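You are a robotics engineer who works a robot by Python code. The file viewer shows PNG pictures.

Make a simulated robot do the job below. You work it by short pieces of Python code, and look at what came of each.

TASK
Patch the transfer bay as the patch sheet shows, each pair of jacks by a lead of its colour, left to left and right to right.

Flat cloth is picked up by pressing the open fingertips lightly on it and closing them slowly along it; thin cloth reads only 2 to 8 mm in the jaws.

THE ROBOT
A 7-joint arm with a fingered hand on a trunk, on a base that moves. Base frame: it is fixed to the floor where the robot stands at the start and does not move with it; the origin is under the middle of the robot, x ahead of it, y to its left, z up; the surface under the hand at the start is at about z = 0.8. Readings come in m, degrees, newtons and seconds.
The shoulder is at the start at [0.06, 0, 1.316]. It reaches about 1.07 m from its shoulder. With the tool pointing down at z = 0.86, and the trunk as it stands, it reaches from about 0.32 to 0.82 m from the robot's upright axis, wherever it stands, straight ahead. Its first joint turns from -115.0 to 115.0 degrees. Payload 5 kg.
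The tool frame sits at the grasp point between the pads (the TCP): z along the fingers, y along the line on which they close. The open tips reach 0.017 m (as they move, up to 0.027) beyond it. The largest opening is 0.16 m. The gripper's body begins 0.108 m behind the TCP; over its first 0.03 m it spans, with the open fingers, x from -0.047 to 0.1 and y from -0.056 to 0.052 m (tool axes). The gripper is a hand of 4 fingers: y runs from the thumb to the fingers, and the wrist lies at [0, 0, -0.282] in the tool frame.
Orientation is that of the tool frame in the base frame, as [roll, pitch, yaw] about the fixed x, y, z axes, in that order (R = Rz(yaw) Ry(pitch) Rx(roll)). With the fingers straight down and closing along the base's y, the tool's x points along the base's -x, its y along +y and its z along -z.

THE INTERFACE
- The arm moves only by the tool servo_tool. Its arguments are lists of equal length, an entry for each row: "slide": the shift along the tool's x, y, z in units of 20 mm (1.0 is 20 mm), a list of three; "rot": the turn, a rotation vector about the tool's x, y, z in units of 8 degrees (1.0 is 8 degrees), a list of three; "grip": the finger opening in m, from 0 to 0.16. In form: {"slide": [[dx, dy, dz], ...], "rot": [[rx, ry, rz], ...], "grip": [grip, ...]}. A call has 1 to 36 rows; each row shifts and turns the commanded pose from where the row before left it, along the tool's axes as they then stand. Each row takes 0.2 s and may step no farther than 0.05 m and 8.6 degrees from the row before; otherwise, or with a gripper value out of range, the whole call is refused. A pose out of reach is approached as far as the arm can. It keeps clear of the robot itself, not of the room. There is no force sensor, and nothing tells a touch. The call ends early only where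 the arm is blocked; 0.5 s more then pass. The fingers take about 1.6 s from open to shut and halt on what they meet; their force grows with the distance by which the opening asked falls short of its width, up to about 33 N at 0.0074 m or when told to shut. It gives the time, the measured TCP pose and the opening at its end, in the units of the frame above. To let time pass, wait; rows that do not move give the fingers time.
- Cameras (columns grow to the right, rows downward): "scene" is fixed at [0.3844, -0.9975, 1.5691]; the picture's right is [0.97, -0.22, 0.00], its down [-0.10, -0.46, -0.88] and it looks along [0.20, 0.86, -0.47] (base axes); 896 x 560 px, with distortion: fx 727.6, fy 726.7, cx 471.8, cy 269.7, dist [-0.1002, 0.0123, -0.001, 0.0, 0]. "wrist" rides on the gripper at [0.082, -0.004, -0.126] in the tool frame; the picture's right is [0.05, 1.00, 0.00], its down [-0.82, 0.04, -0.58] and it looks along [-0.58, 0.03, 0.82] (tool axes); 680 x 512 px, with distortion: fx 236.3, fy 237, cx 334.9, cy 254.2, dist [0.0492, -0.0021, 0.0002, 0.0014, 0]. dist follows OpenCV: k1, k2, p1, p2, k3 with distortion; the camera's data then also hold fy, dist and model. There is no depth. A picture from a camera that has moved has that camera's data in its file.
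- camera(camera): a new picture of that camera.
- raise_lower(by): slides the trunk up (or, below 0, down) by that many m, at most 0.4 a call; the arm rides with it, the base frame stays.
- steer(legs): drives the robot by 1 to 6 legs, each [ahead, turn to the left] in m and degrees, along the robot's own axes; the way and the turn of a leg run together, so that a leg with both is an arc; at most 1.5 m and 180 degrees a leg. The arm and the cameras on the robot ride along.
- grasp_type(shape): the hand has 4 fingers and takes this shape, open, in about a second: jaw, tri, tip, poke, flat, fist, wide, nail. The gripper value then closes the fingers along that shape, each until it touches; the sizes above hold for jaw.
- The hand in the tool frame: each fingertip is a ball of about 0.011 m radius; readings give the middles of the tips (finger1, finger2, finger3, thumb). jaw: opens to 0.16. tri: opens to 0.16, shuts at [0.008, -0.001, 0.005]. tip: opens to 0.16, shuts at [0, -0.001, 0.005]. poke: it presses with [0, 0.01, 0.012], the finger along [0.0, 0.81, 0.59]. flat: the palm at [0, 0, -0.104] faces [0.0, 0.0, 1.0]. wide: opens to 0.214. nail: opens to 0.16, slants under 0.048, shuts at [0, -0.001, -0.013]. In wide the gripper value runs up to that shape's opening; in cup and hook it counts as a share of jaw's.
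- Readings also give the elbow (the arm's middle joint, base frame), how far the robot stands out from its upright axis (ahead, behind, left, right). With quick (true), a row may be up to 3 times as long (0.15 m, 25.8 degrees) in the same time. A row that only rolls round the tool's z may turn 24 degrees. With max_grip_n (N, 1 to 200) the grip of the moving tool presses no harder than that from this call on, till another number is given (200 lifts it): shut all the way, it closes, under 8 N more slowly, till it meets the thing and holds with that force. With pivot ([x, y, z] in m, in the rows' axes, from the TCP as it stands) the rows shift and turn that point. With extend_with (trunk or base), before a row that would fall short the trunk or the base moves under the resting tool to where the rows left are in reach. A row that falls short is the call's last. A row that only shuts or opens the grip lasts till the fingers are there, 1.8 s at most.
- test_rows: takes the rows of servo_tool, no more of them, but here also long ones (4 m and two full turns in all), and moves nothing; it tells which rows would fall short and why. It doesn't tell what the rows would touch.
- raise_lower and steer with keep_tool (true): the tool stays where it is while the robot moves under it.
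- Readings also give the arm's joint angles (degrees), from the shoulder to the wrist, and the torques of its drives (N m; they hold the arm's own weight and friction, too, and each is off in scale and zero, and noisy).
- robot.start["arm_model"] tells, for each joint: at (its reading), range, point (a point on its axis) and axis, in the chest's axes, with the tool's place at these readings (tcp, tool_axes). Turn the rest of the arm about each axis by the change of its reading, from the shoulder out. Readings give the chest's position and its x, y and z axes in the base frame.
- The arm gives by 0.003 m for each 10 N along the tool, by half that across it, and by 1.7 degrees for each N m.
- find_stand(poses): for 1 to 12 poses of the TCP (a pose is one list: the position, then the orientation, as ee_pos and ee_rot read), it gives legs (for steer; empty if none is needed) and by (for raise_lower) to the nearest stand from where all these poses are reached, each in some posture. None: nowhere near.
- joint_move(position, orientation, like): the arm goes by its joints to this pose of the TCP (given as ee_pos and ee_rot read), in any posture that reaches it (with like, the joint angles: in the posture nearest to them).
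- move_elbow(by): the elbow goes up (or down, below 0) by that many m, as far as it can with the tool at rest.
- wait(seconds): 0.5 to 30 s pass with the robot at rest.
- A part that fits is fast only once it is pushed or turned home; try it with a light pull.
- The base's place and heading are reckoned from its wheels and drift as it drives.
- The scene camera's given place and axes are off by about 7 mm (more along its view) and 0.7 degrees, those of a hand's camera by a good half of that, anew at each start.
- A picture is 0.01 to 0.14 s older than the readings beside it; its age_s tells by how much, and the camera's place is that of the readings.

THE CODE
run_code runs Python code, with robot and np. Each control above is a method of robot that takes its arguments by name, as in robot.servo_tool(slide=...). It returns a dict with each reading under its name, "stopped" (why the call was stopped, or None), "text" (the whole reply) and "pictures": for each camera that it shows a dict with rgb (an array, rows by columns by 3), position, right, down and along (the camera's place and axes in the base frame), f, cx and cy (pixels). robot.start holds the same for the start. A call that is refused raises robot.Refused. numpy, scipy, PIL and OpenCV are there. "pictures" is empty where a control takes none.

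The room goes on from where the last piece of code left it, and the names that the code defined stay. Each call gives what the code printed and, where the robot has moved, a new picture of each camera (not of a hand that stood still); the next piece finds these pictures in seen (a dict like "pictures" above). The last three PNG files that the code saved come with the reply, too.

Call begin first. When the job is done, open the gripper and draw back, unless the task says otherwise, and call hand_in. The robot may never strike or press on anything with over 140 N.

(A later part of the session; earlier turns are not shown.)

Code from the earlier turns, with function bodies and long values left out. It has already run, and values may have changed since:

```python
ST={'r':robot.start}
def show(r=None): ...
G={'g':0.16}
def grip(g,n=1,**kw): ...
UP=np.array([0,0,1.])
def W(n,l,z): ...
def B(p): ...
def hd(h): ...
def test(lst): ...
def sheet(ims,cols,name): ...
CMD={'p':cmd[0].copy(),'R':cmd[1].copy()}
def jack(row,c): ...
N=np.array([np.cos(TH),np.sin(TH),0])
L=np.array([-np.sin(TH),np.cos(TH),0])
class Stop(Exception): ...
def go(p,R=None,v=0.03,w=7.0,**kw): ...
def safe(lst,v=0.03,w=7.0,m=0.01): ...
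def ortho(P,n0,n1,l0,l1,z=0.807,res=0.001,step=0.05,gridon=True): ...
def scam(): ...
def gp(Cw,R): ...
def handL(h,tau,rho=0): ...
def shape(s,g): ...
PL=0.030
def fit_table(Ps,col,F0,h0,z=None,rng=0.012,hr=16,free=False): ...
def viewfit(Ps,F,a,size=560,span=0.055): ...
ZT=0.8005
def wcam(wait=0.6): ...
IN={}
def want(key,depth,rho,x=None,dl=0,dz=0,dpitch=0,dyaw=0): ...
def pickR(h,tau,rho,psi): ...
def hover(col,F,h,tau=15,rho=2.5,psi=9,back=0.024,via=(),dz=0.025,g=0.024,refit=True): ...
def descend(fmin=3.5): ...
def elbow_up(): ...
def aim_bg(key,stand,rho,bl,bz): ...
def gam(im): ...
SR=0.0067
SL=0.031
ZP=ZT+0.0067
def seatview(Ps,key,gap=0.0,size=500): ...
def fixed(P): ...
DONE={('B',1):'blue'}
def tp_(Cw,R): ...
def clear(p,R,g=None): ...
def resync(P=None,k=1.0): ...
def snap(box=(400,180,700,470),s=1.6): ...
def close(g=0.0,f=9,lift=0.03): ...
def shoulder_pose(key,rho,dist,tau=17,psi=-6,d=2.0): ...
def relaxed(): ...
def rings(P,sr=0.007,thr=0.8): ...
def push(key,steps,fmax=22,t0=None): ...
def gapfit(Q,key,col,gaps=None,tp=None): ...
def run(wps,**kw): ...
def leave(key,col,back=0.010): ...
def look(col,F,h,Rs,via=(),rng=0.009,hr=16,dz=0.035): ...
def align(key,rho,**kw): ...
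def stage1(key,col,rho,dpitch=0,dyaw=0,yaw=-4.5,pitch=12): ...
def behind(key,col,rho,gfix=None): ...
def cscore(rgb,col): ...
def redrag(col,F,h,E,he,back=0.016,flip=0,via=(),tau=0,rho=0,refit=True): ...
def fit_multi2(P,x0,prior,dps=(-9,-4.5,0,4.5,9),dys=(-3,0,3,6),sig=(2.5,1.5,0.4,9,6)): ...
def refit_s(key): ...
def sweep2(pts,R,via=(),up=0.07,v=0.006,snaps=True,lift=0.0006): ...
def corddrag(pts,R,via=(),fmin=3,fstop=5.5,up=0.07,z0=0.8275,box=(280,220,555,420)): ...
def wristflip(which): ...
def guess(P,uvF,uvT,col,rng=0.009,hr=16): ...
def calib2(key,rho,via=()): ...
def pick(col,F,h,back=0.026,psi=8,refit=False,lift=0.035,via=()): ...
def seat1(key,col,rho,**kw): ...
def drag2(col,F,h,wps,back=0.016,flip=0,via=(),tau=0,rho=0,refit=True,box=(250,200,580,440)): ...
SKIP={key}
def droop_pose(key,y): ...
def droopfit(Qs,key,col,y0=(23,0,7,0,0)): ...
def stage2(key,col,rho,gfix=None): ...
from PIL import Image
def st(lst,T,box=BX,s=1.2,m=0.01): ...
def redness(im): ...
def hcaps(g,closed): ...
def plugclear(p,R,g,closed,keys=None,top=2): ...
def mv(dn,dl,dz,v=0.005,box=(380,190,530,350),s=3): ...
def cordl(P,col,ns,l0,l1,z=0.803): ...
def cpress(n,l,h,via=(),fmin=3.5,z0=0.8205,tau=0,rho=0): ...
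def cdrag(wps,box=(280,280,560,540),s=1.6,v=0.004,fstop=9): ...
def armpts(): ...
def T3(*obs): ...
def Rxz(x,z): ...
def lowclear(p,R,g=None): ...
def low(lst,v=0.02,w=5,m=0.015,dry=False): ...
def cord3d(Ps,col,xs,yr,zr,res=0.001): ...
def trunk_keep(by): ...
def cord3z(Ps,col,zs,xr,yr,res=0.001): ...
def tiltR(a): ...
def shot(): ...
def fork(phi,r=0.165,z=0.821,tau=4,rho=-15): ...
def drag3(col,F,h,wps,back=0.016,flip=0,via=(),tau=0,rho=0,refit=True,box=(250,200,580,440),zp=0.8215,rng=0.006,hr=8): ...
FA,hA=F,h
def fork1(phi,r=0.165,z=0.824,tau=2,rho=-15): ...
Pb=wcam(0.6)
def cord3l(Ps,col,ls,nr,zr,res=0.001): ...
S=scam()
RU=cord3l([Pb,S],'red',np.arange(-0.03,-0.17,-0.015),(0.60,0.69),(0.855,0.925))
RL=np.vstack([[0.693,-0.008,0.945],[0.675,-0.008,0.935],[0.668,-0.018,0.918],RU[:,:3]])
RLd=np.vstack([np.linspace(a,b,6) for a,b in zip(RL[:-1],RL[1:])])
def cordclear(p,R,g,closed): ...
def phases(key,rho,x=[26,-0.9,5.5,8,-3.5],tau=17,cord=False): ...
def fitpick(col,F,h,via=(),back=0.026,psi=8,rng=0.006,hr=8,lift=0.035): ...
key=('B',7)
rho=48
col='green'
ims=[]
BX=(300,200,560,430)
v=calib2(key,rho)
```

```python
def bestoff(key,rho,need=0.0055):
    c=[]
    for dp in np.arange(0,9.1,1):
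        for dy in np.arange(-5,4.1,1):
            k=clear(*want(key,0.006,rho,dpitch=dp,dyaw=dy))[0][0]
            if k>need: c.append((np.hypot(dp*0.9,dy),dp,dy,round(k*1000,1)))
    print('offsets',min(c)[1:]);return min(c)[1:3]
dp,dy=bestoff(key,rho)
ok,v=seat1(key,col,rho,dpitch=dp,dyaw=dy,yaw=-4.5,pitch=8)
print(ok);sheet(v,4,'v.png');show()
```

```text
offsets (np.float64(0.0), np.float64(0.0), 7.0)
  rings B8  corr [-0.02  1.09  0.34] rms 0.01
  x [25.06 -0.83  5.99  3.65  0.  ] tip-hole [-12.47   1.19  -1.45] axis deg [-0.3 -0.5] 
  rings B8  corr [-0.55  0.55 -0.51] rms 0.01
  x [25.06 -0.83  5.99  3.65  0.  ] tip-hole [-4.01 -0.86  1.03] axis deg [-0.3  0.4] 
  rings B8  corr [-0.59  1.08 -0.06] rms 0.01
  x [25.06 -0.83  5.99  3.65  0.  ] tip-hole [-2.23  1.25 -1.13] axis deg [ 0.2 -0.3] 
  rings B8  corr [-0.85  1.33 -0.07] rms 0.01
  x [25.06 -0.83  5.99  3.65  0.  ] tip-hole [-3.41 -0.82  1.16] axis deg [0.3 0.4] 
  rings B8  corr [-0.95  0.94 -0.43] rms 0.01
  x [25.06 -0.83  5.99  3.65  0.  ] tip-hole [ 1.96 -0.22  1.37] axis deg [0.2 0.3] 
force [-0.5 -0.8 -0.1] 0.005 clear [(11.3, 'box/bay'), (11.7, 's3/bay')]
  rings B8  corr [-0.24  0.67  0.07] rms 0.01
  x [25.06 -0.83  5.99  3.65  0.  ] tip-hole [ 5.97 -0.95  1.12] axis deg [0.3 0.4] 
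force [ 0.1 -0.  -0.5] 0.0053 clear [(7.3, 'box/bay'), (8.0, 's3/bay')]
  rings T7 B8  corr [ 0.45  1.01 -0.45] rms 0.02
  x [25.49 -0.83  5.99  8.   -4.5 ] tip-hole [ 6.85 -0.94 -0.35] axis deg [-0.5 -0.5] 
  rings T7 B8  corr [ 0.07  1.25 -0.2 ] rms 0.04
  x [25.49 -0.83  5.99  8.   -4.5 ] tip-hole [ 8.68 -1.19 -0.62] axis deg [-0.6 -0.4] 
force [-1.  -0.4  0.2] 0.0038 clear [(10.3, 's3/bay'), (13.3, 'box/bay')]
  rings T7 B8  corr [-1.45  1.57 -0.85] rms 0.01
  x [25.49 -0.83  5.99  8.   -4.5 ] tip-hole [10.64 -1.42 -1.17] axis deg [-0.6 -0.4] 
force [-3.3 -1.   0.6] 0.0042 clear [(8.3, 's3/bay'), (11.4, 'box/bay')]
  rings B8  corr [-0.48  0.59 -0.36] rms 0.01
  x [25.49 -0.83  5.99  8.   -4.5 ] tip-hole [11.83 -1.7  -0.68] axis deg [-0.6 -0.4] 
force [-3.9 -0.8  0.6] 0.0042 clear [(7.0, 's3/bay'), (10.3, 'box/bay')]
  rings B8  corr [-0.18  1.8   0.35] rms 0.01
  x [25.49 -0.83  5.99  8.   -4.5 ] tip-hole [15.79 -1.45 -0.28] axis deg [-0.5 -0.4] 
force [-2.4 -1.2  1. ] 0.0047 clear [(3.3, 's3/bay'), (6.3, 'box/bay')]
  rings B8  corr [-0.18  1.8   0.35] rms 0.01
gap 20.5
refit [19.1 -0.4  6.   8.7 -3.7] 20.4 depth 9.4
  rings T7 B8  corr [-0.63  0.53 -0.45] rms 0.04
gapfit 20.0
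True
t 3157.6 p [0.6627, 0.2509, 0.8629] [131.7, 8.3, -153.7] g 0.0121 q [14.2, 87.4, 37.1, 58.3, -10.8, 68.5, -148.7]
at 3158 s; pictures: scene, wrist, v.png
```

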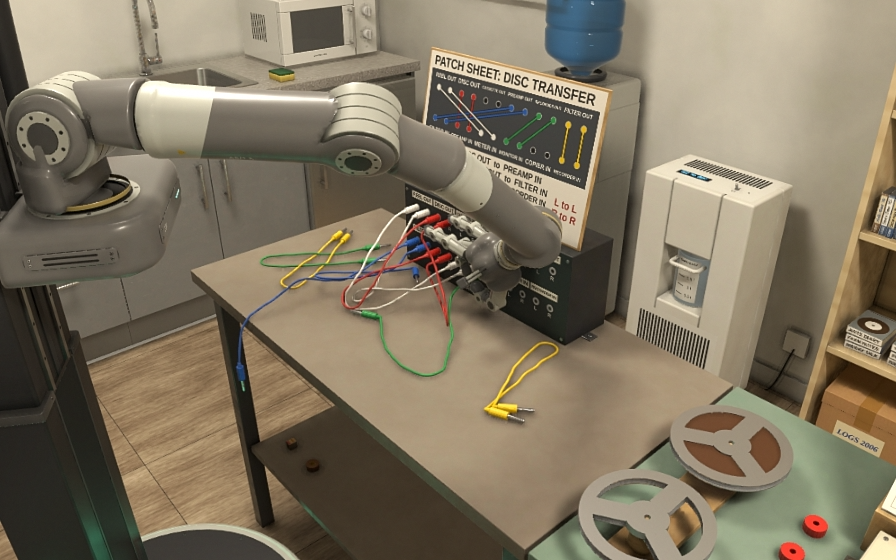

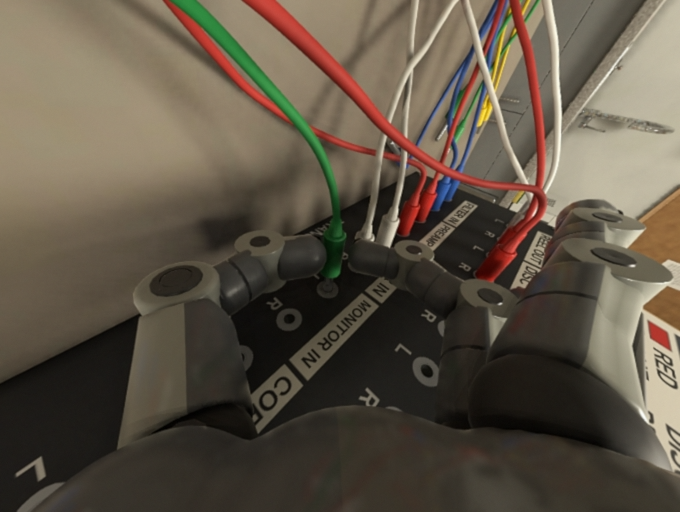

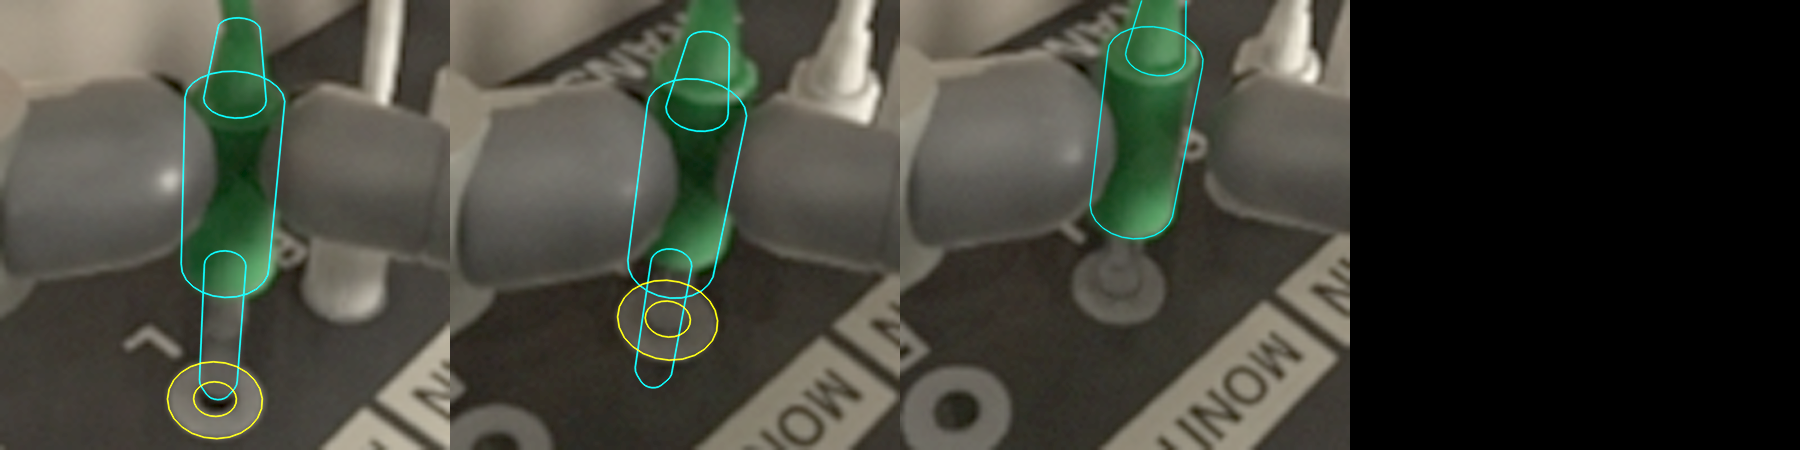

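```python
LV={'off':(-0.085,-0.05,0.125)}
def leave(key,col,back=0.010):
    go(CMD['p']-N*back,v=0.003);grip(0.019,max_grip_n=200);Rk=CMD['R']
    go(CMD['p']-N*0.004-Rk[:,2]*0.012,v=0.005);go(CMD['p']-N*0.008-Rk[:,2]*0.03,v=0.01)
    DONE[key]=col;SKIP.clear()
    go(CMD['p']-N*0.01+UP*0.03-L*0.01,v=0.01)
    safe([gp(jack(*key)+W(*LV['off']),handL(0,10,10))],v=0.015);P=wcam();resync(P);S=scam();Q=fixed(P)
    print('gap wrist',gapfit(Q,key,col),'scene',gapfit(S,key,col));return seatview([Q,S],key,size=450)
ok,v=stage2(key,col,rho,gfix=20);print(ok);sheet(v,4,'v.png');show()
```

```text
rings T7 B8  corr [-0.14  1.41 -0.57] rms 0.03
  rings T6 T7 B8  corr [ 0.39  0.62 -0.31] rms 0.05
gap 19.5 off [-0.1788  1.6371 -0.8423]
  rings T7 B8  corr [-0.02  1.03 -0.05] rms 0.01
pinch [-60.8  -1.4   0.4] 0.0001
  pinch [-58.1  -1.4   0.2] f [-1.2 -0.3  0.4] w 0.0001 clr [(23, 's3/bay')] 2
  pinch [-55.8  -2.    0.2] f [-1.1  0.6 -0. ] w 0.0001 clr [(21, 's3/bay')] 2
  pinch [-53.9  -1.8   0.6] f [-2.7  1.2 -1. ] w 0.0001 clr [(19, 's3/bay')] 2
  pinch [-52.7  -2.1   0.3] f [-8.   1.2  0. ] w 0.0001 clr [(18, 's3/bay')] 2
  pinch [-50.9  -1.7   0.2] f [-11.4   0.6   0.3] w 0.0001 clr [(16, 's3/bay')] 2
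  pinch [-47.7  -1.8   0.2] f [-10.6   1.6   0.8] w 0.0001 clr [(12, 's3/bay')] 2
  pinch [-44.8  -1.8  -0. ] f [-13.3   1.9   1.7] w 0.0001 clr [(10, 's3/bay')] 2
  pinch [-41.6  -2.2   0.6] f [-10.9   2.   -0.2] w 0.0001 clr [(6, 's3/bay')] 2
  pinch [-41.4  -2.2   0.3] f [-14.1   2.7   1.7] w 0.0001 clr [(6, 's3/bay')] 2
  pinch [-41.2  -2.1   0. ] f [-19.5   1.4   2.8] w 0.0001 clr [(6, 's3/bay')] 2
  rings T8 T9 B8 B12  corr [-0.51  0.62  0.19] rms 0.04
gap wrist 1.0 scene 2.5
True
t 3189.6 p [0.6507, 0.1819, 0.9769] [169.9, 9.6, -152.2] g 0.0202 q [2.7, 49.7, 19.3, 94.6, -13.1, 36.5, -115.5]
at 3190 s; pictures: scene, wrist, v.png
```

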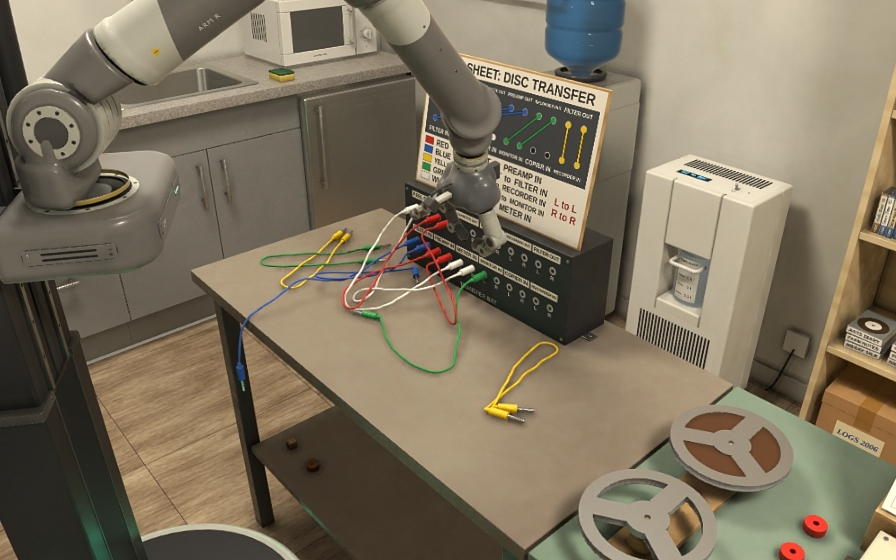

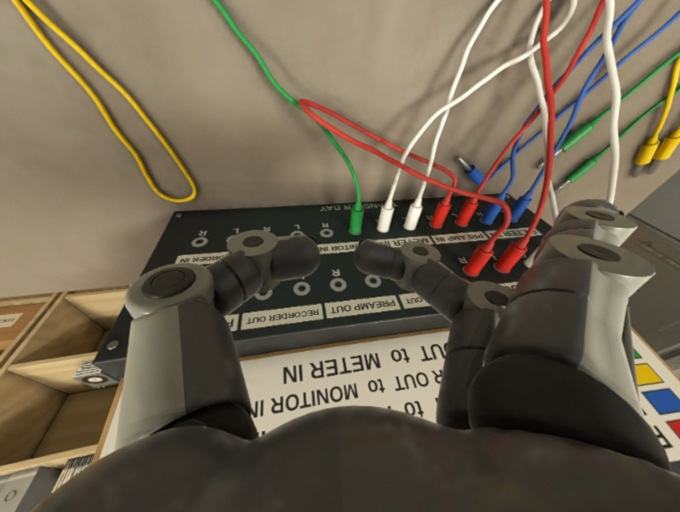

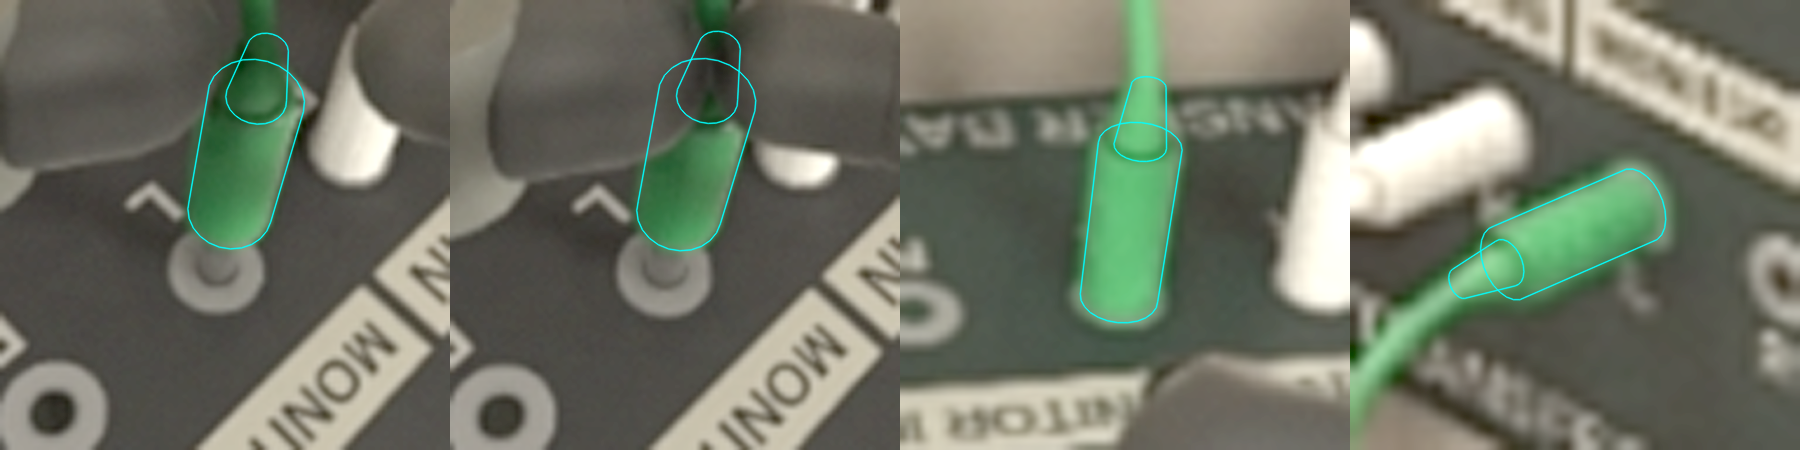

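```python
elbow_up();resync()
safe([gp(W(0.60,-0.10,1.06),handL(0,10,5)),gp(W(0.60,0.15,1.06),handL(0,5,0)),gp(W(0.69,0.27,0.93),handL(0,5,0))],v=0.025)
P=wcam(0.6);resync(P);P=wcam()
PLG={}
for nm,c_,f,h_ in (('Yl','yellow',(0.697,0.351),27),('Yr','yellow',(0.700,0.327),33),('L2','green',(0.724,0.226),-20),('L1','green',(0.675,0.171),-30)):
    F,h,c,a=fit_table([P],c_,W(*f,ZP),h_,rng=0.009,hr=8);PLG[nm]=(F,h);print(nm,B(F),round(h,1),round(c,2))
Image.fromarray(gam(ortho(P,0.52,0.82,0.06,0.44,res=0.0004))).save('o.png')
def segd(x,a,b):
    t=np.clip((x-a)@(b-a)/((b-a)@(b-a)),0,1);return np.linalg.norm(x-a-t*(b-a))
def pickclear(F,h,back,psi,others,g=0.023):
    R=pickR(h,10,1.8,psi);Cw=F-hd(h)*back;Cw[2]=0.8125;p,R=gp(Cw,R);out={}
    for nm,c,r in hcaps(g,False):
        x=p+R@c
        for k,(F2,h2) in others.items():
            d=min(segd(x,F2,F2-hd(h2)*SL)-SR,segd(x,F2,F2+hd(h2)*PL)-0.003,segd(x,F2,F2-hd(h2)*0.044)-0.003)-r
            out[nm+'/'+k]=min(out.get(nm+'/'+k,9),d)
    return [(round(d*1000,1),n) for d,n in sorted((float(d),n) for n,d in out.items())[:3]],clear(p,R,g)
F,h=PLG['L2']
for psi in (-20,-10,0,8,16,24):
    a,b=pickclear(F,h,0.025,psi,{k:v for k,v in PLG.items() if k!='L2'});print(psi,a,[(round(c*1000),n) for c,n in b if 'table' not in n][:1])
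```

```text
Yl [0.6922 0.3492 0.8072] 26.0 -1.93
Yr [0.6973 0.3243 0.8072] 32.6 -1.73
L2 [0.7202 0.2268 0.8072] -22.3 -1.57
L1 [0.6725 0.1726 0.8072] -31.0 -2.41
-20 [(-0.9, 'th/L1'), (-0.9, 'th2/L1'), (16.0, 's1/Yr')] [(72, 'box/bay')]
-10 [(-1.9, 'th/L1'), (-1.9, 'th2/L1'), (4.9, 's1/Yr')] [(71, 'body2/bay')]
0 [(-8.7, 's1/Yl'), (-1.6, 'th/L1'), (-1.6, 'th2/L1')] [(62, 'thk2/bay')]
8 [(-3.0, 's1/Yl'), (-0.5, 'th2/L1'), (-0.2, 'th/L1')] [(52, 'thk2/bay')]
16 [(-1.1, 's1/Yl'), (2.9, 'th2/L1'), (3.6, 'th/L1')] [(42, 'thk2/bay')]
24 [(1.7, 's1/Yl'), (1.8, 's3/Yl'), (7.3, 'th2/L1')] [(32, 'thk2/bay')]
at 3197 s; pictures: scene, wrist, o.png
```

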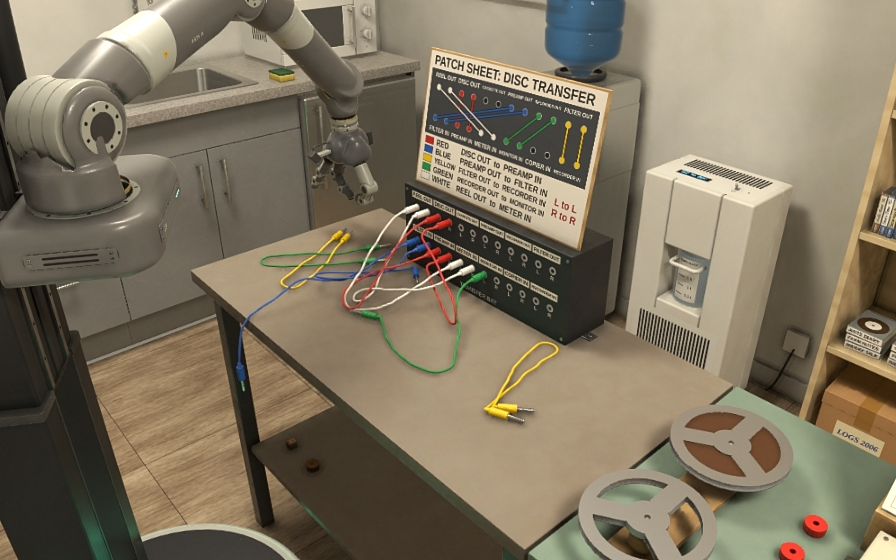

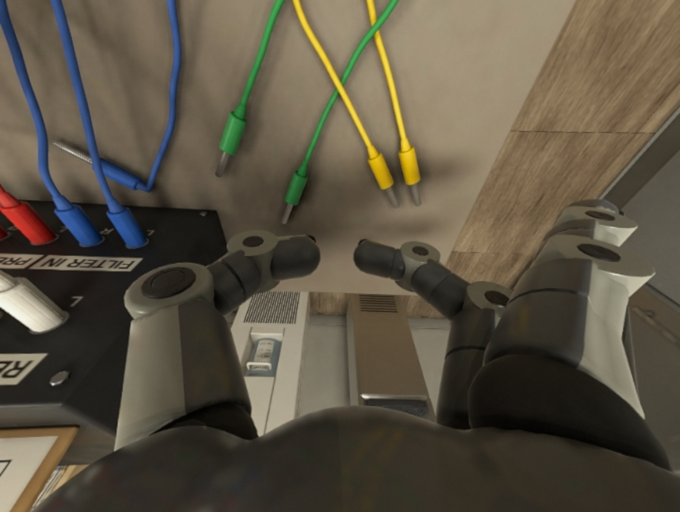

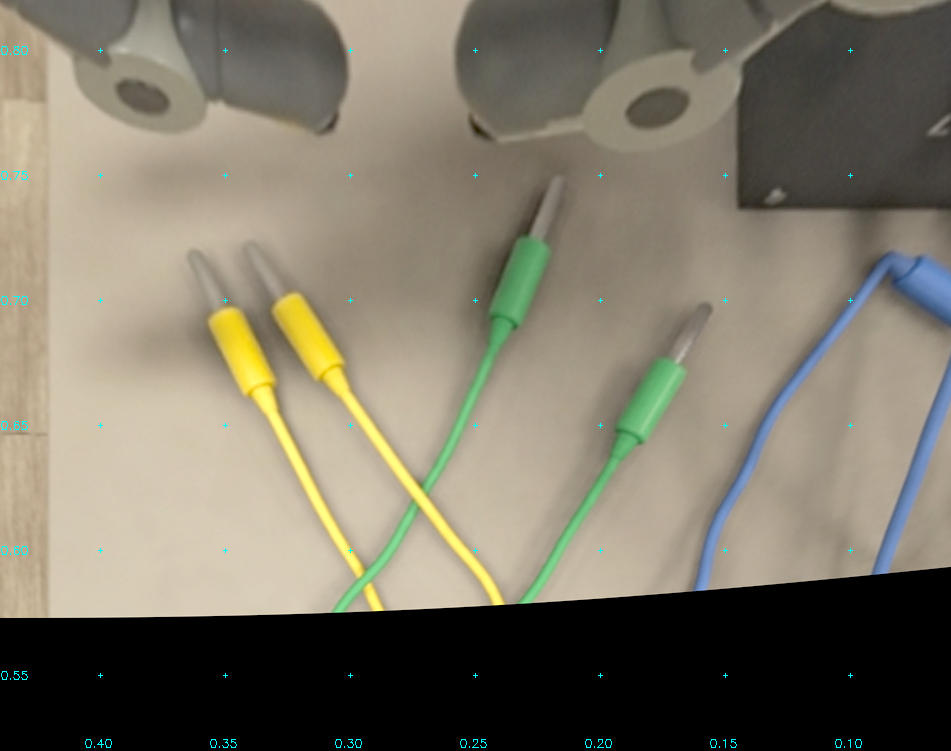

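```python
F,h=PLG['L2']
F,h=drag3('green',F,h,[(0.722,0.245,10)],box=(250,200,450,345))
P=wcam()
for nm,c_ in (('Yl','yellow'),('Yr','yellow'),('L1','green')):
    F_,h_,c,a=fit_table([P],c_,*PLG[nm],rng=0.012,hr=16);print(nm,B(F_),round(h_,1),round(c,2))
    if c<-0.9: PLG[nm]=(F_,h_)
PLG['L2']=(F,h);shape('nail',0.023)
for psi in (0,4,8,12):
    a,b=pickclear(F,h,0.025,psi,{k:v for k,v in PLG.items() if k!='L2'});print(psi,a,[(round(c*1000),n) for c,n in b if 'table' not in n][:1])
lift=[gp(W(0.70,0.28,0.90),handL(5,35)),gp(W(0.69,0.33,0.97),handL(10,50)),gp(W(0.59,0.33,1.10),handL(-10,68)),gp(W(0.60,0.31,1.25),handL(-30,78)),gp(W(0.57,0.25,1.40),handL(-60,80)),gp(W(0.44,0.10,1.41),handL(-90,80)),gp(W(0.42,-0.10,1.25),handL(-90,65)),gp(W(0.43,-0.27,1.08),handL(-70,45)),gp(W(0.55,-0.27,0.96),handL(-10,25))]
print(test(lift)[:400])
```

```text
look [0.7222 0.2269 0.8072] -22.1 -1.46
press [-0.5 -1.6  3.4] 0.8238 0.0032
after [0.7359 0.2413 0.8072] -6.7 -1.48
Yl [0.6925 0.348  0.8072] 29.7 -2.29
Yr [0.7079 0.3083 0.8072] 32.6 -1.83
L1 [0.6685 0.1599 0.8072] -31.6 -3.0
0 [(0.2, 'fi/Yr'), (0.2, 'fi2/Yr'), (1.6, 's1/Yl')] [(33, 'thk2/bay')]
4 [(-1.5, 'fi/Yr'), (-1.5, 'fi2/Yr'), (2.1, 's1/Yl')] [(29, 'thk2/bay')]
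8 [(-3.0, 'fi/Yr'), (-3.0, 'fi2/Yr'), (3.5, 's1/Yl')] [(24, 'thk2/bay')]
12 [(-4.2, 'fi/Yr'), (-4.2, 'fi2/Yr'), (4.5, 's1/Yl')] [(21, 'thk2/bay')]
every row is in reach
fingertips at the last pose, as now bent (base frame): [[0.544, 0.145, 0.948], [0.604, 0.058, 0.959], [0.594, 0.164, 0.975], [0.619, 0.014, 0.961]]
at 3225 s; pictures: scene, wrist, o.png, v.png
```

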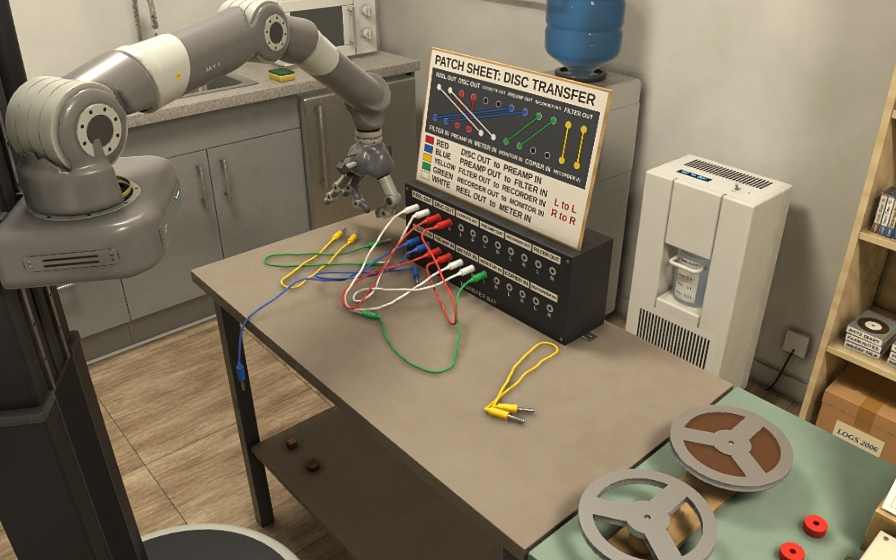

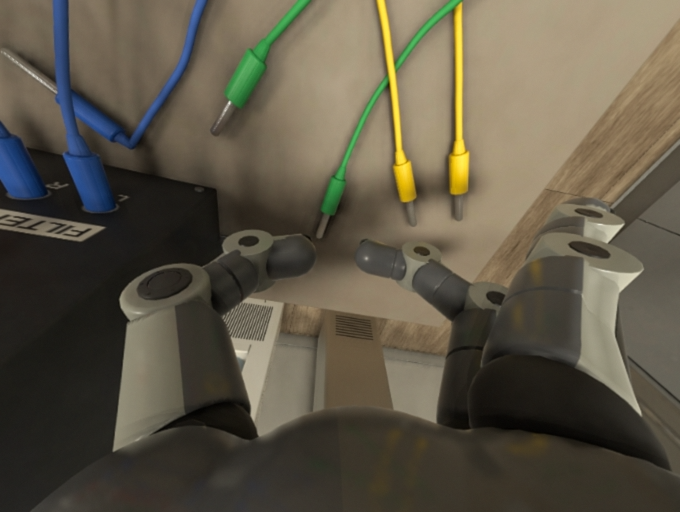

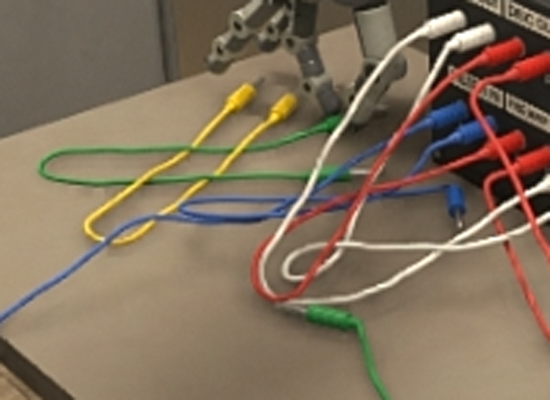

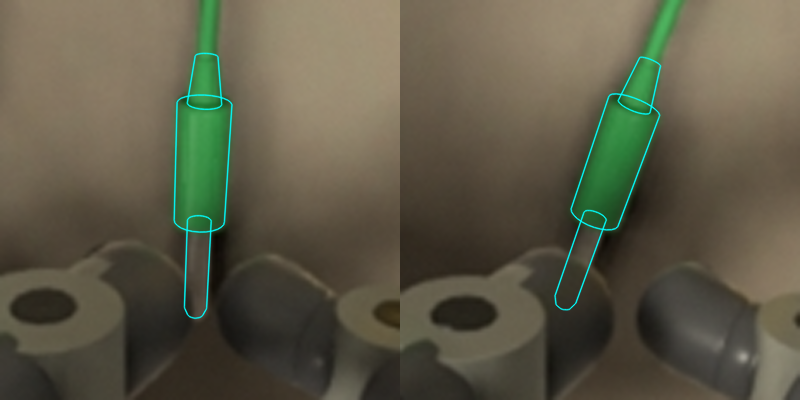

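```python
F,h=PLG['L2']
v=hover('green',F,h,tau=10,rho=1.8,psi=0,back=0.024,refit=False,g=0.021)
v+=descend(4);v+=close(lift=0.035);sheet(v,3,'o.png')
ims=[];BX=(220,110,460,330)
st([gp(W(0.70,0.275,0.90),handL(3,35))],4,BX,1.85,m=0.004)
st([gp(W(0.69,0.32,0.96),handL(10,48))],4,BX,1.85,m=0.004)
sheet(ims,4,'v.png');show()
```

```text
fit [0.7359 0.2413 0.8072] -6.7 0 shift [0. 0. 0.] off [ 1.5014  0.993  -0.5706] [-56.2, 73.8, -4.5, 64.4, -9.0, 38.1, -67.7]
  z 0.8143 cmd 0.8145 f [-0.  -0.3  0.2]
  z 0.8139 cmd 0.8133 f [ 0.2 -0.1  0.2]
  z 0.8115 cmd 0.8121 f [ 0.2 -0.7  2.7]
  z 0.8115 cmd 0.8109 f [-0.  -1.   3.1]
  z 0.8115 cmd 0.8097 f [-1.7 -1.2  7.5]
pinch-aim [ 0.7 -1.6 -2. ]
  cands [(60.3, 22.1, 6.6), (60.2, 22.1, 6.6), (60.2, 22.1, 6.6)]
width 0.0091 0.0057 x [22.07 -0.71  6.26  6.57 -2.03] {0: (6.0, -0.03), 1: (4.0, -0.21), 2: (20.0, 0.28), 3: (11.0, -0.0), 4: (4.0, 0.06), 5: (9.0, 0.01)}
w 0.005 [0.7   0.275 0.9  ]
w 0.0049 [0.69 0.32 0.96]
t 3252.7 p [0.4496, 0.6289, 0.9505] [-179.6, 47.6, -140.6] g 0.0049 q [-93.9, 64.9, -36.8, 98.3, 6.3, -16.1, -40.4]
at 3253 s; pictures: scene, wrist, o.png, v.png
```

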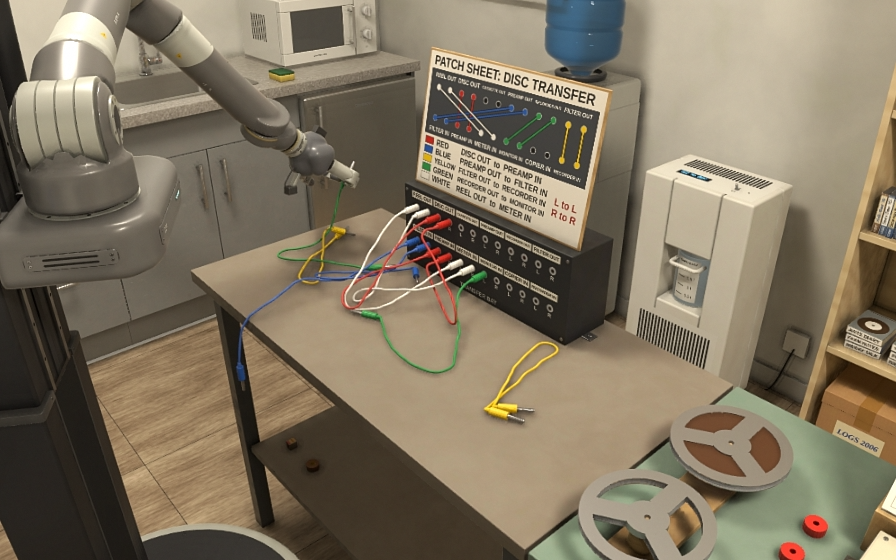

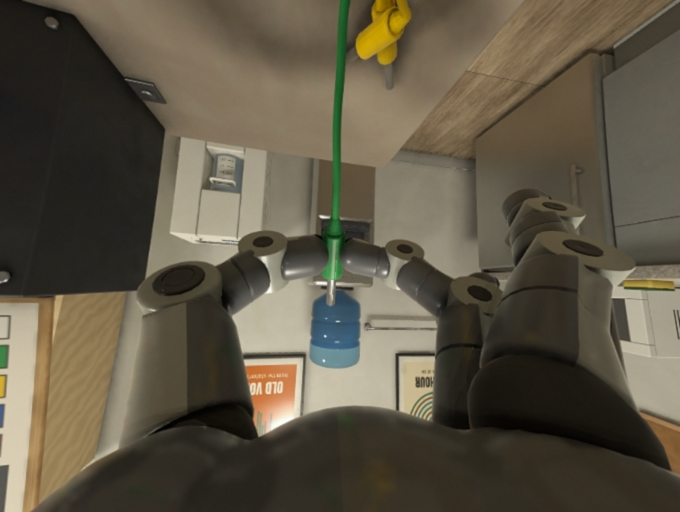

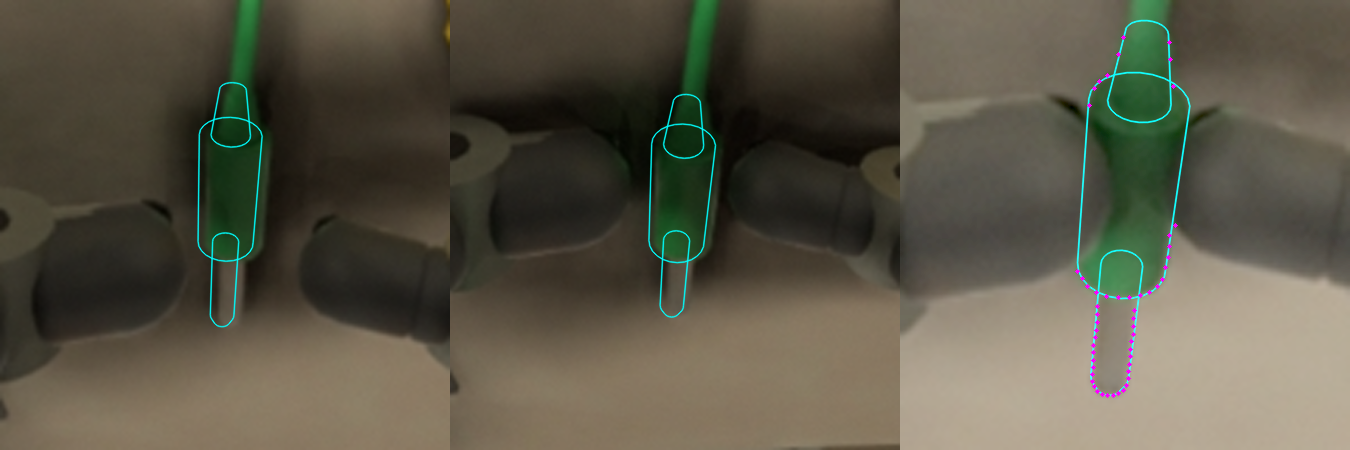

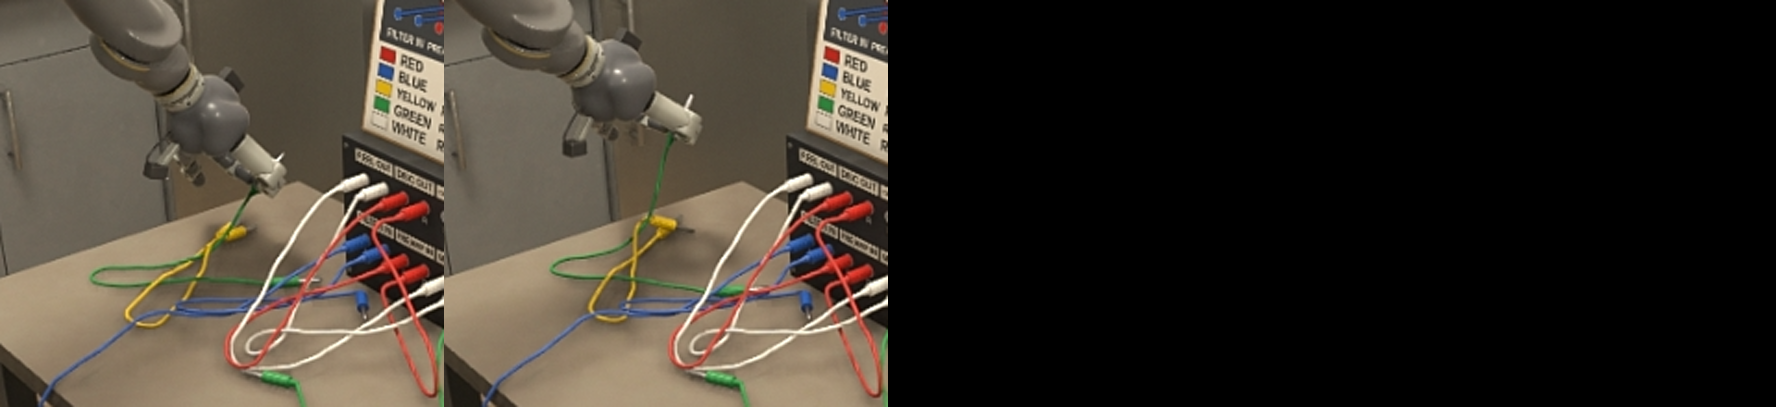

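```python
ims=[];BX=(210,90,450,330)
st([gp(W(0.64,0.33,1.02),handL(0,58))],3,BX,1.85)
st([gp(W(0.60,0.33,1.08),handL(-10,66))],3,BX,1.85)
sheet(ims,4,'v.png');show();print(B(armpts())[3:6].round(3))
```

```text
w 0.0046 [0.64 0.33 1.02]
w 0.0046 [0.6  0.33 1.08]
t 3260.6 p [0.3702, 0.5923, 1.0755] [-179.4, 65.9, -159.8] g 0.0046 q [-96.8, 49.5, -17.3, 107.9, 96.2, -54.4, -99.0]
[[0.186 0.26  1.525]
 [0.254 0.32  1.429]
 [0.361 0.378 1.191]]
at 3261 s; pictures: scene, wrist, v.png
```

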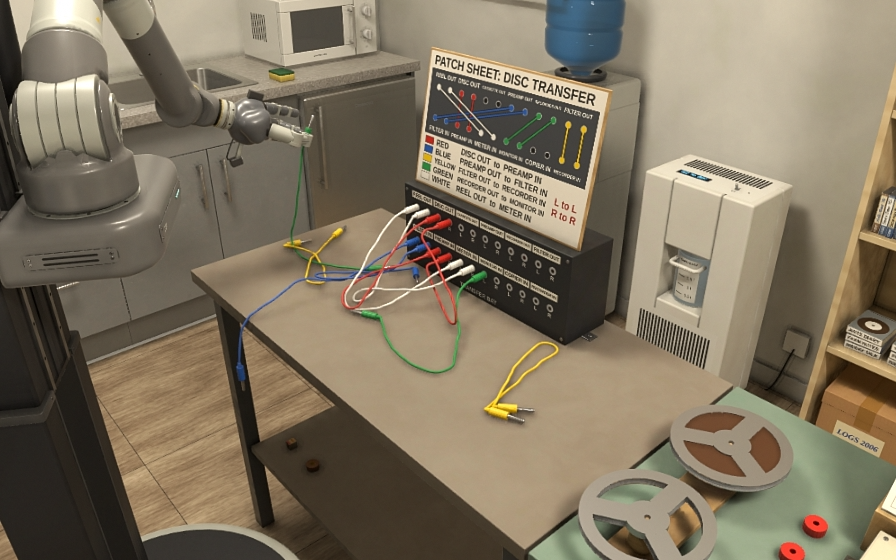

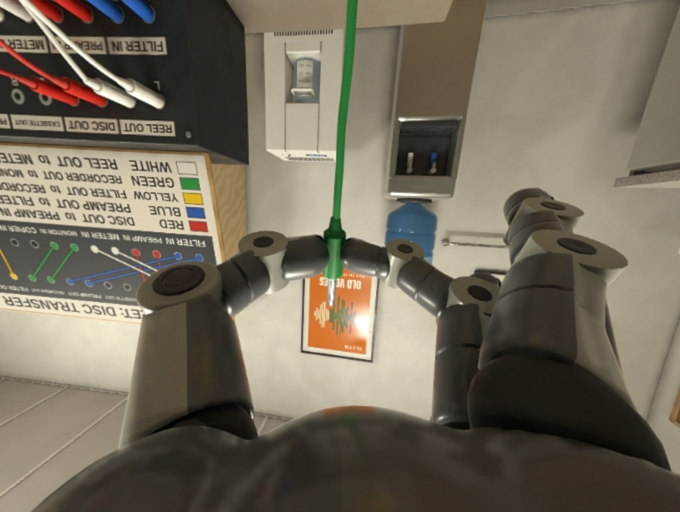

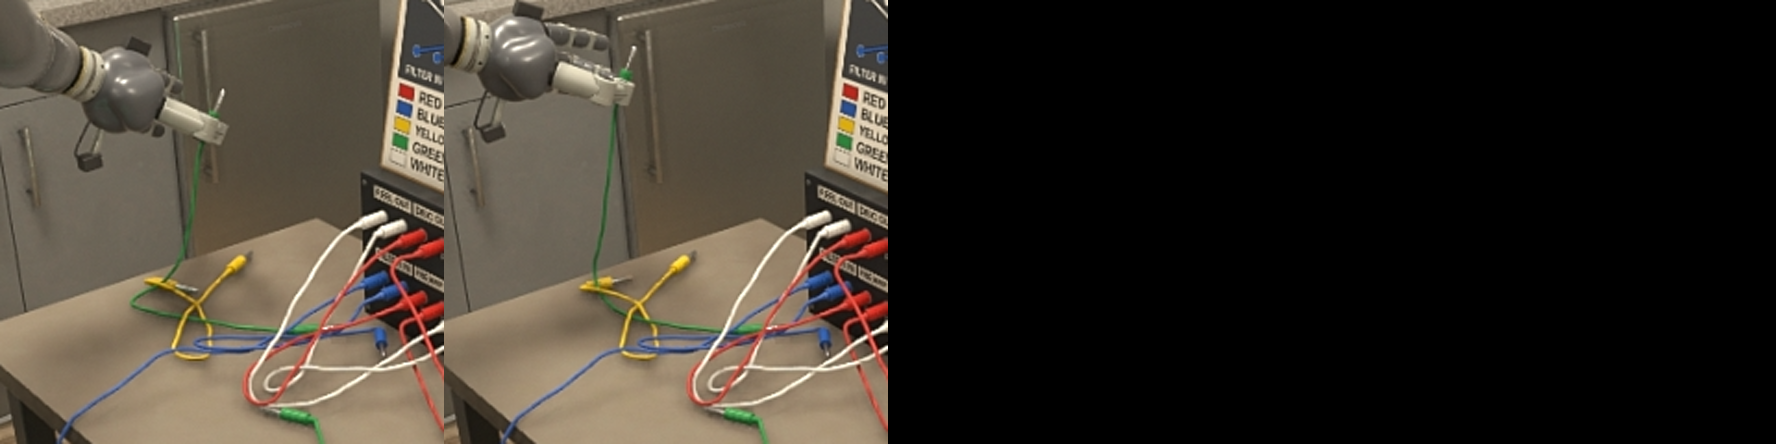

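```python
ims=[gam(snap((255,190,415,310),3.7))];BX=(255,190,415,310)
rest=[gp(W(0.62,0.29,1.15),handL(-20,72)),gp(W(0.62,0.27,1.23),handL(-30,78)),gp(W(0.60,0.24,1.32),handL(-45,80)),gp(W(0.57,0.22,1.40),handL(-60,80)),gp(W(0.44,0.10,1.41),handL(-90,80)),gp(W(0.42,-0.10,1.25),handL(-90,65)),gp(W(0.43,-0.27,1.08),handL(-70,45)),gp(W(0.55,-0.27,0.96),handL(-10,25)),gp(W(0.648,-0.16,0.90),handL(5,8,35))]
print(test(rest)[:300])
st(rest[:1],3,BX,3.7);st(rest[1:2],3,BX,3.7)
sheet([ims[0]]+[gam(i) for i in ims[1:]],3,'v.png');show()
```

```text
would fall short: row 5, 6 (row 5: joint 5 at its end (1 is at the shoulder); short by 0.149 m and 24.0 degrees; another posture of the arm reaches the last pose; with extend_with the robot looks for a place from which the rows are in reach)
fingertips at the last pose, as now bent (base frame): [[0
w 0.0046 [0.62 0.29 1.15]
w 0.0046 [0.62 0.27 1.23]
t 3267.2 p [0.4176, 0.5476, 1.2274] [-178.4, 77.7, -178.9] g 0.0046 q [-95.6, 42.0, -18.4, 101.1, 121.8, -78.1, -108.7]
at 3267 s; pictures: scene, wrist, v.png
```

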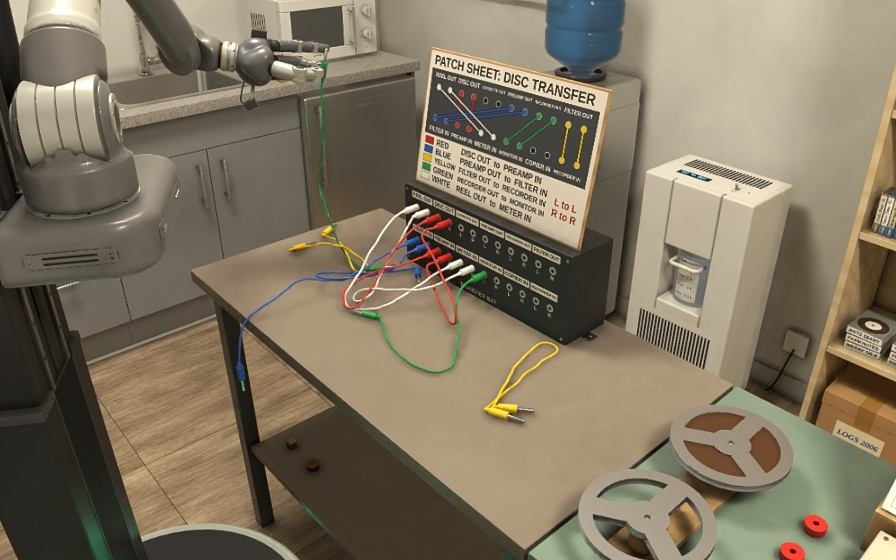

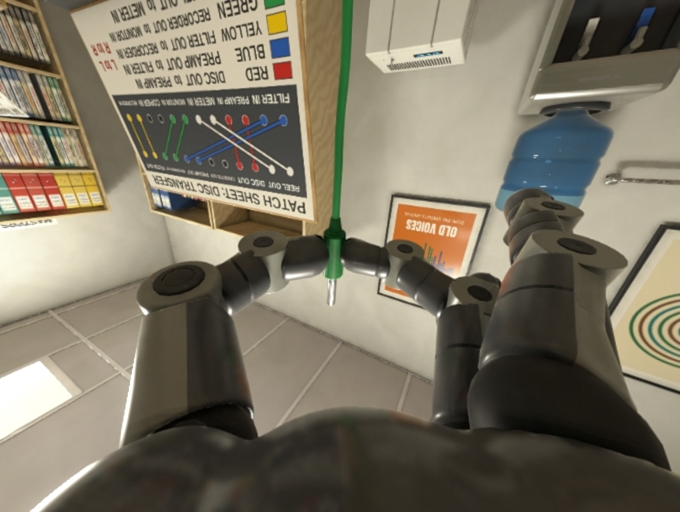

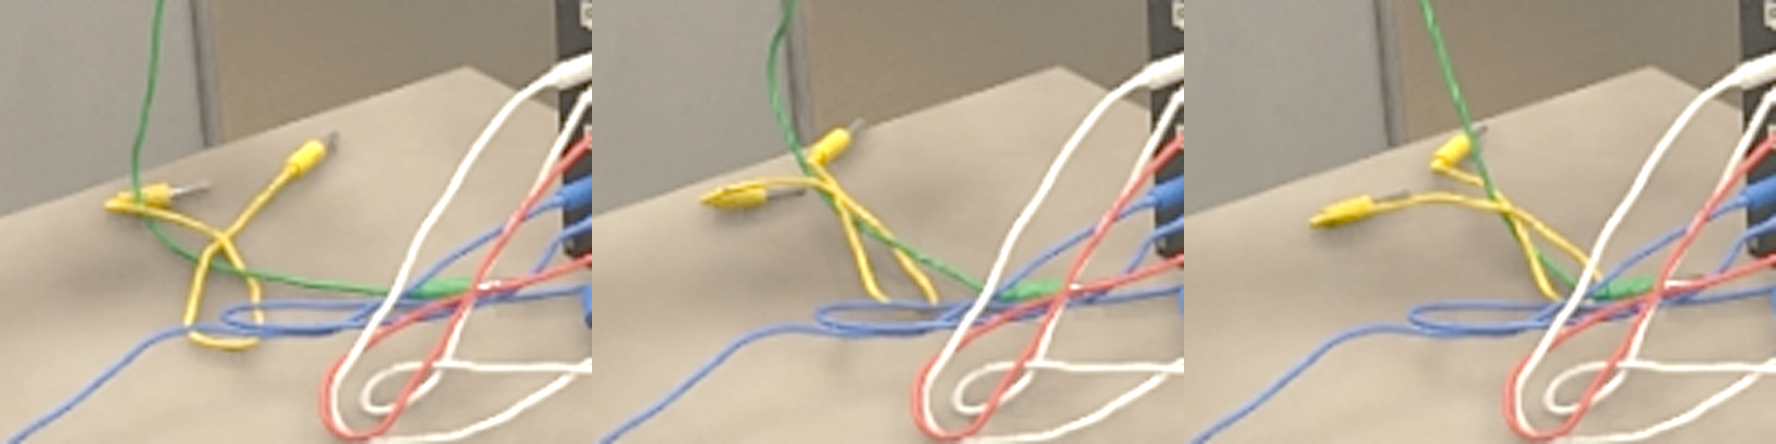

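```python
up1=[gp(W(0.61,0.26,1.32),handL(-25,75)),gp(W(0.60,0.25,1.40),handL(-20,72))]
for h1,t1,h2,t2 in ((-30,65,-40,60),(-20,60,-20,55),(-45,60,-55,55),(0,60,0,55),(-10,50,-10,45)):
    c=[gp(W(0.52,0.17,1.41),handL(h1,t1)),gp(W(0.45,0.06,1.40),handL(h2,t2)),gp(W(0.44,-0.10,1.26),handL(h2,t2-5)),gp(W(0.45,-0.27,1.09),handL(h2,38)),gp(W(0.55,-0.27,0.97),handL(-10,22)),gp(W(0.648,-0.16,0.90),handL(5,8,35))]
    print((h1,t1,h2,t2),test(up1+c).split('\n')[0][:170])
```

```text
(-30, 65, -40, 60) would fall short: row 5, 6, 7, 8 (row 5: joint 2, 4 at its end (1 is at the shoulder); short by 0.071 m and 2.0 degrees; another posture of the arm reaches the last pose;
(-20, 60, -20, 55) would fall short: row 5, 6, 7, 8 (row 5: joint 4 at its end (1 is at the shoulder); short by 0.129 m and 3.0 degrees; another posture of the arm reaches the last pose; wi
(-45, 60, -55, 55) would fall short: row 6 (row 6: joint 4 at its end (1 is at the shoulder); short by 0.17 m and 8.0 degrees; another posture of the arm reaches the last pose; with extend_
(0, 60, 0, 55) would fall short: row 5, 6, 7, 8 (row 5: joint 4 at its end (1 is at the shoulder); short by 0.177 m and 4.0 degrees; another posture of the arm reaches the last pose; wi
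(-10, 50, -10, 45) would fall short: row 5, 6, 7, 8 (row 5: joint 4 at its end (1 is at the shoulder); short by 0.064 m and 1.0 degrees; another posture of the arm reaches the last pose; wi
at 3267 s; pictures: scene, wrist
```

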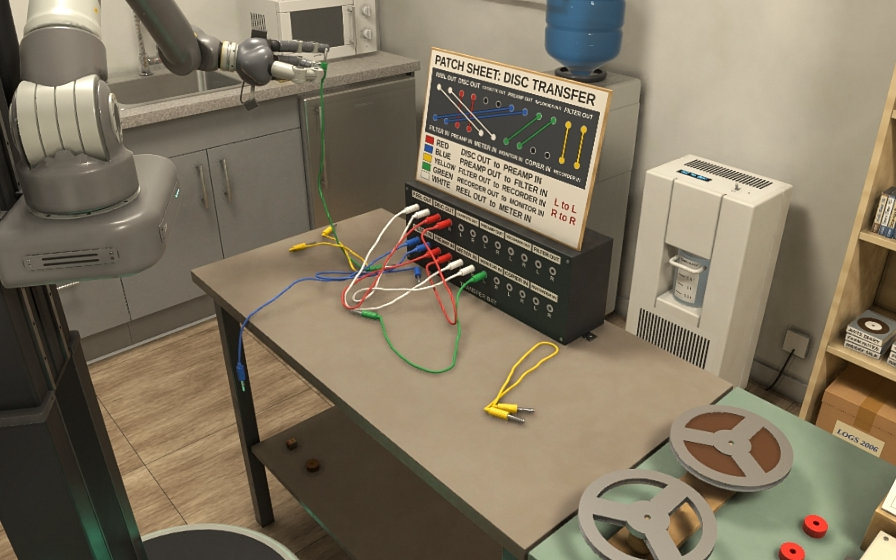

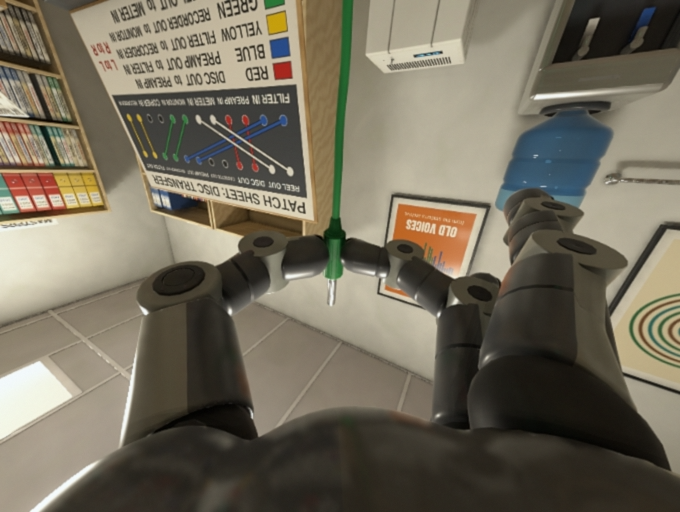

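```python
trunk_keep(-0.22)
for h1,t1,h2,t2 in ((-45,72,-60,70),(-30,68,-40,65),(-20,62,-20,58),(-45,60,-55,55)):
    c=[gp(W(0.52,0.17,1.41),handL(h1,t1)),gp(W(0.45,0.06,1.40),handL(h2,t2)),gp(W(0.44,-0.10,1.26),handL(h2,t2-8)),gp(W(0.45,-0.27,1.09),handL(h2,38)),gp(W(0.55,-0.27,0.97),handL(-10,22)),gp(W(0.648,-0.16,0.90),handL(5,8,35))]
    print((h1,t1,h2,t2),test(up1+c).split('\n')[0][:170])
print(ST['r']['grip_width'])
```

```text
trunk [-0.69, 0.3] [-0.2277  4.7821 -0.3971] [-0.3365  0.1981 -0.2191] elbow [0.142 0.138 1.422] [-95.3, 23.6, -17.9, 93.4, 128.1, -85.8, -132.1]
(-45, 72, -60, 70) would fall short: row 7, 8 (row 7: the arm would meet the robot's body; short by 0.008 m and 3.0 degrees; another posture of the arm reaches the last pose; with extend_wi
(-30, 68, -40, 65) would fall short: row 7, 8 (row 7: the arm would meet the robot's body; short by 0.011 m and 2.0 degrees; another posture of the arm reaches the last pose; with extend_wi
(-20, 62, -20, 58) would fall short: row 5, 6, 7, 8 (row 5: joint 3, 5, 6 at its end (1 is at the shoulder); short by 0.158 m and 6.0 degrees; another posture of the arm reaches the last po
(-45, 60, -55, 55) would fall short: row 4, 5, 7, 8 (row 4: joint 5 at its end (1 is at the shoulder); short by 0.068 m and 7.0 degrees; another posture of the arm reaches the last pose; wi
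0.0046
at 3272 s; pictures: scene, wrist
```

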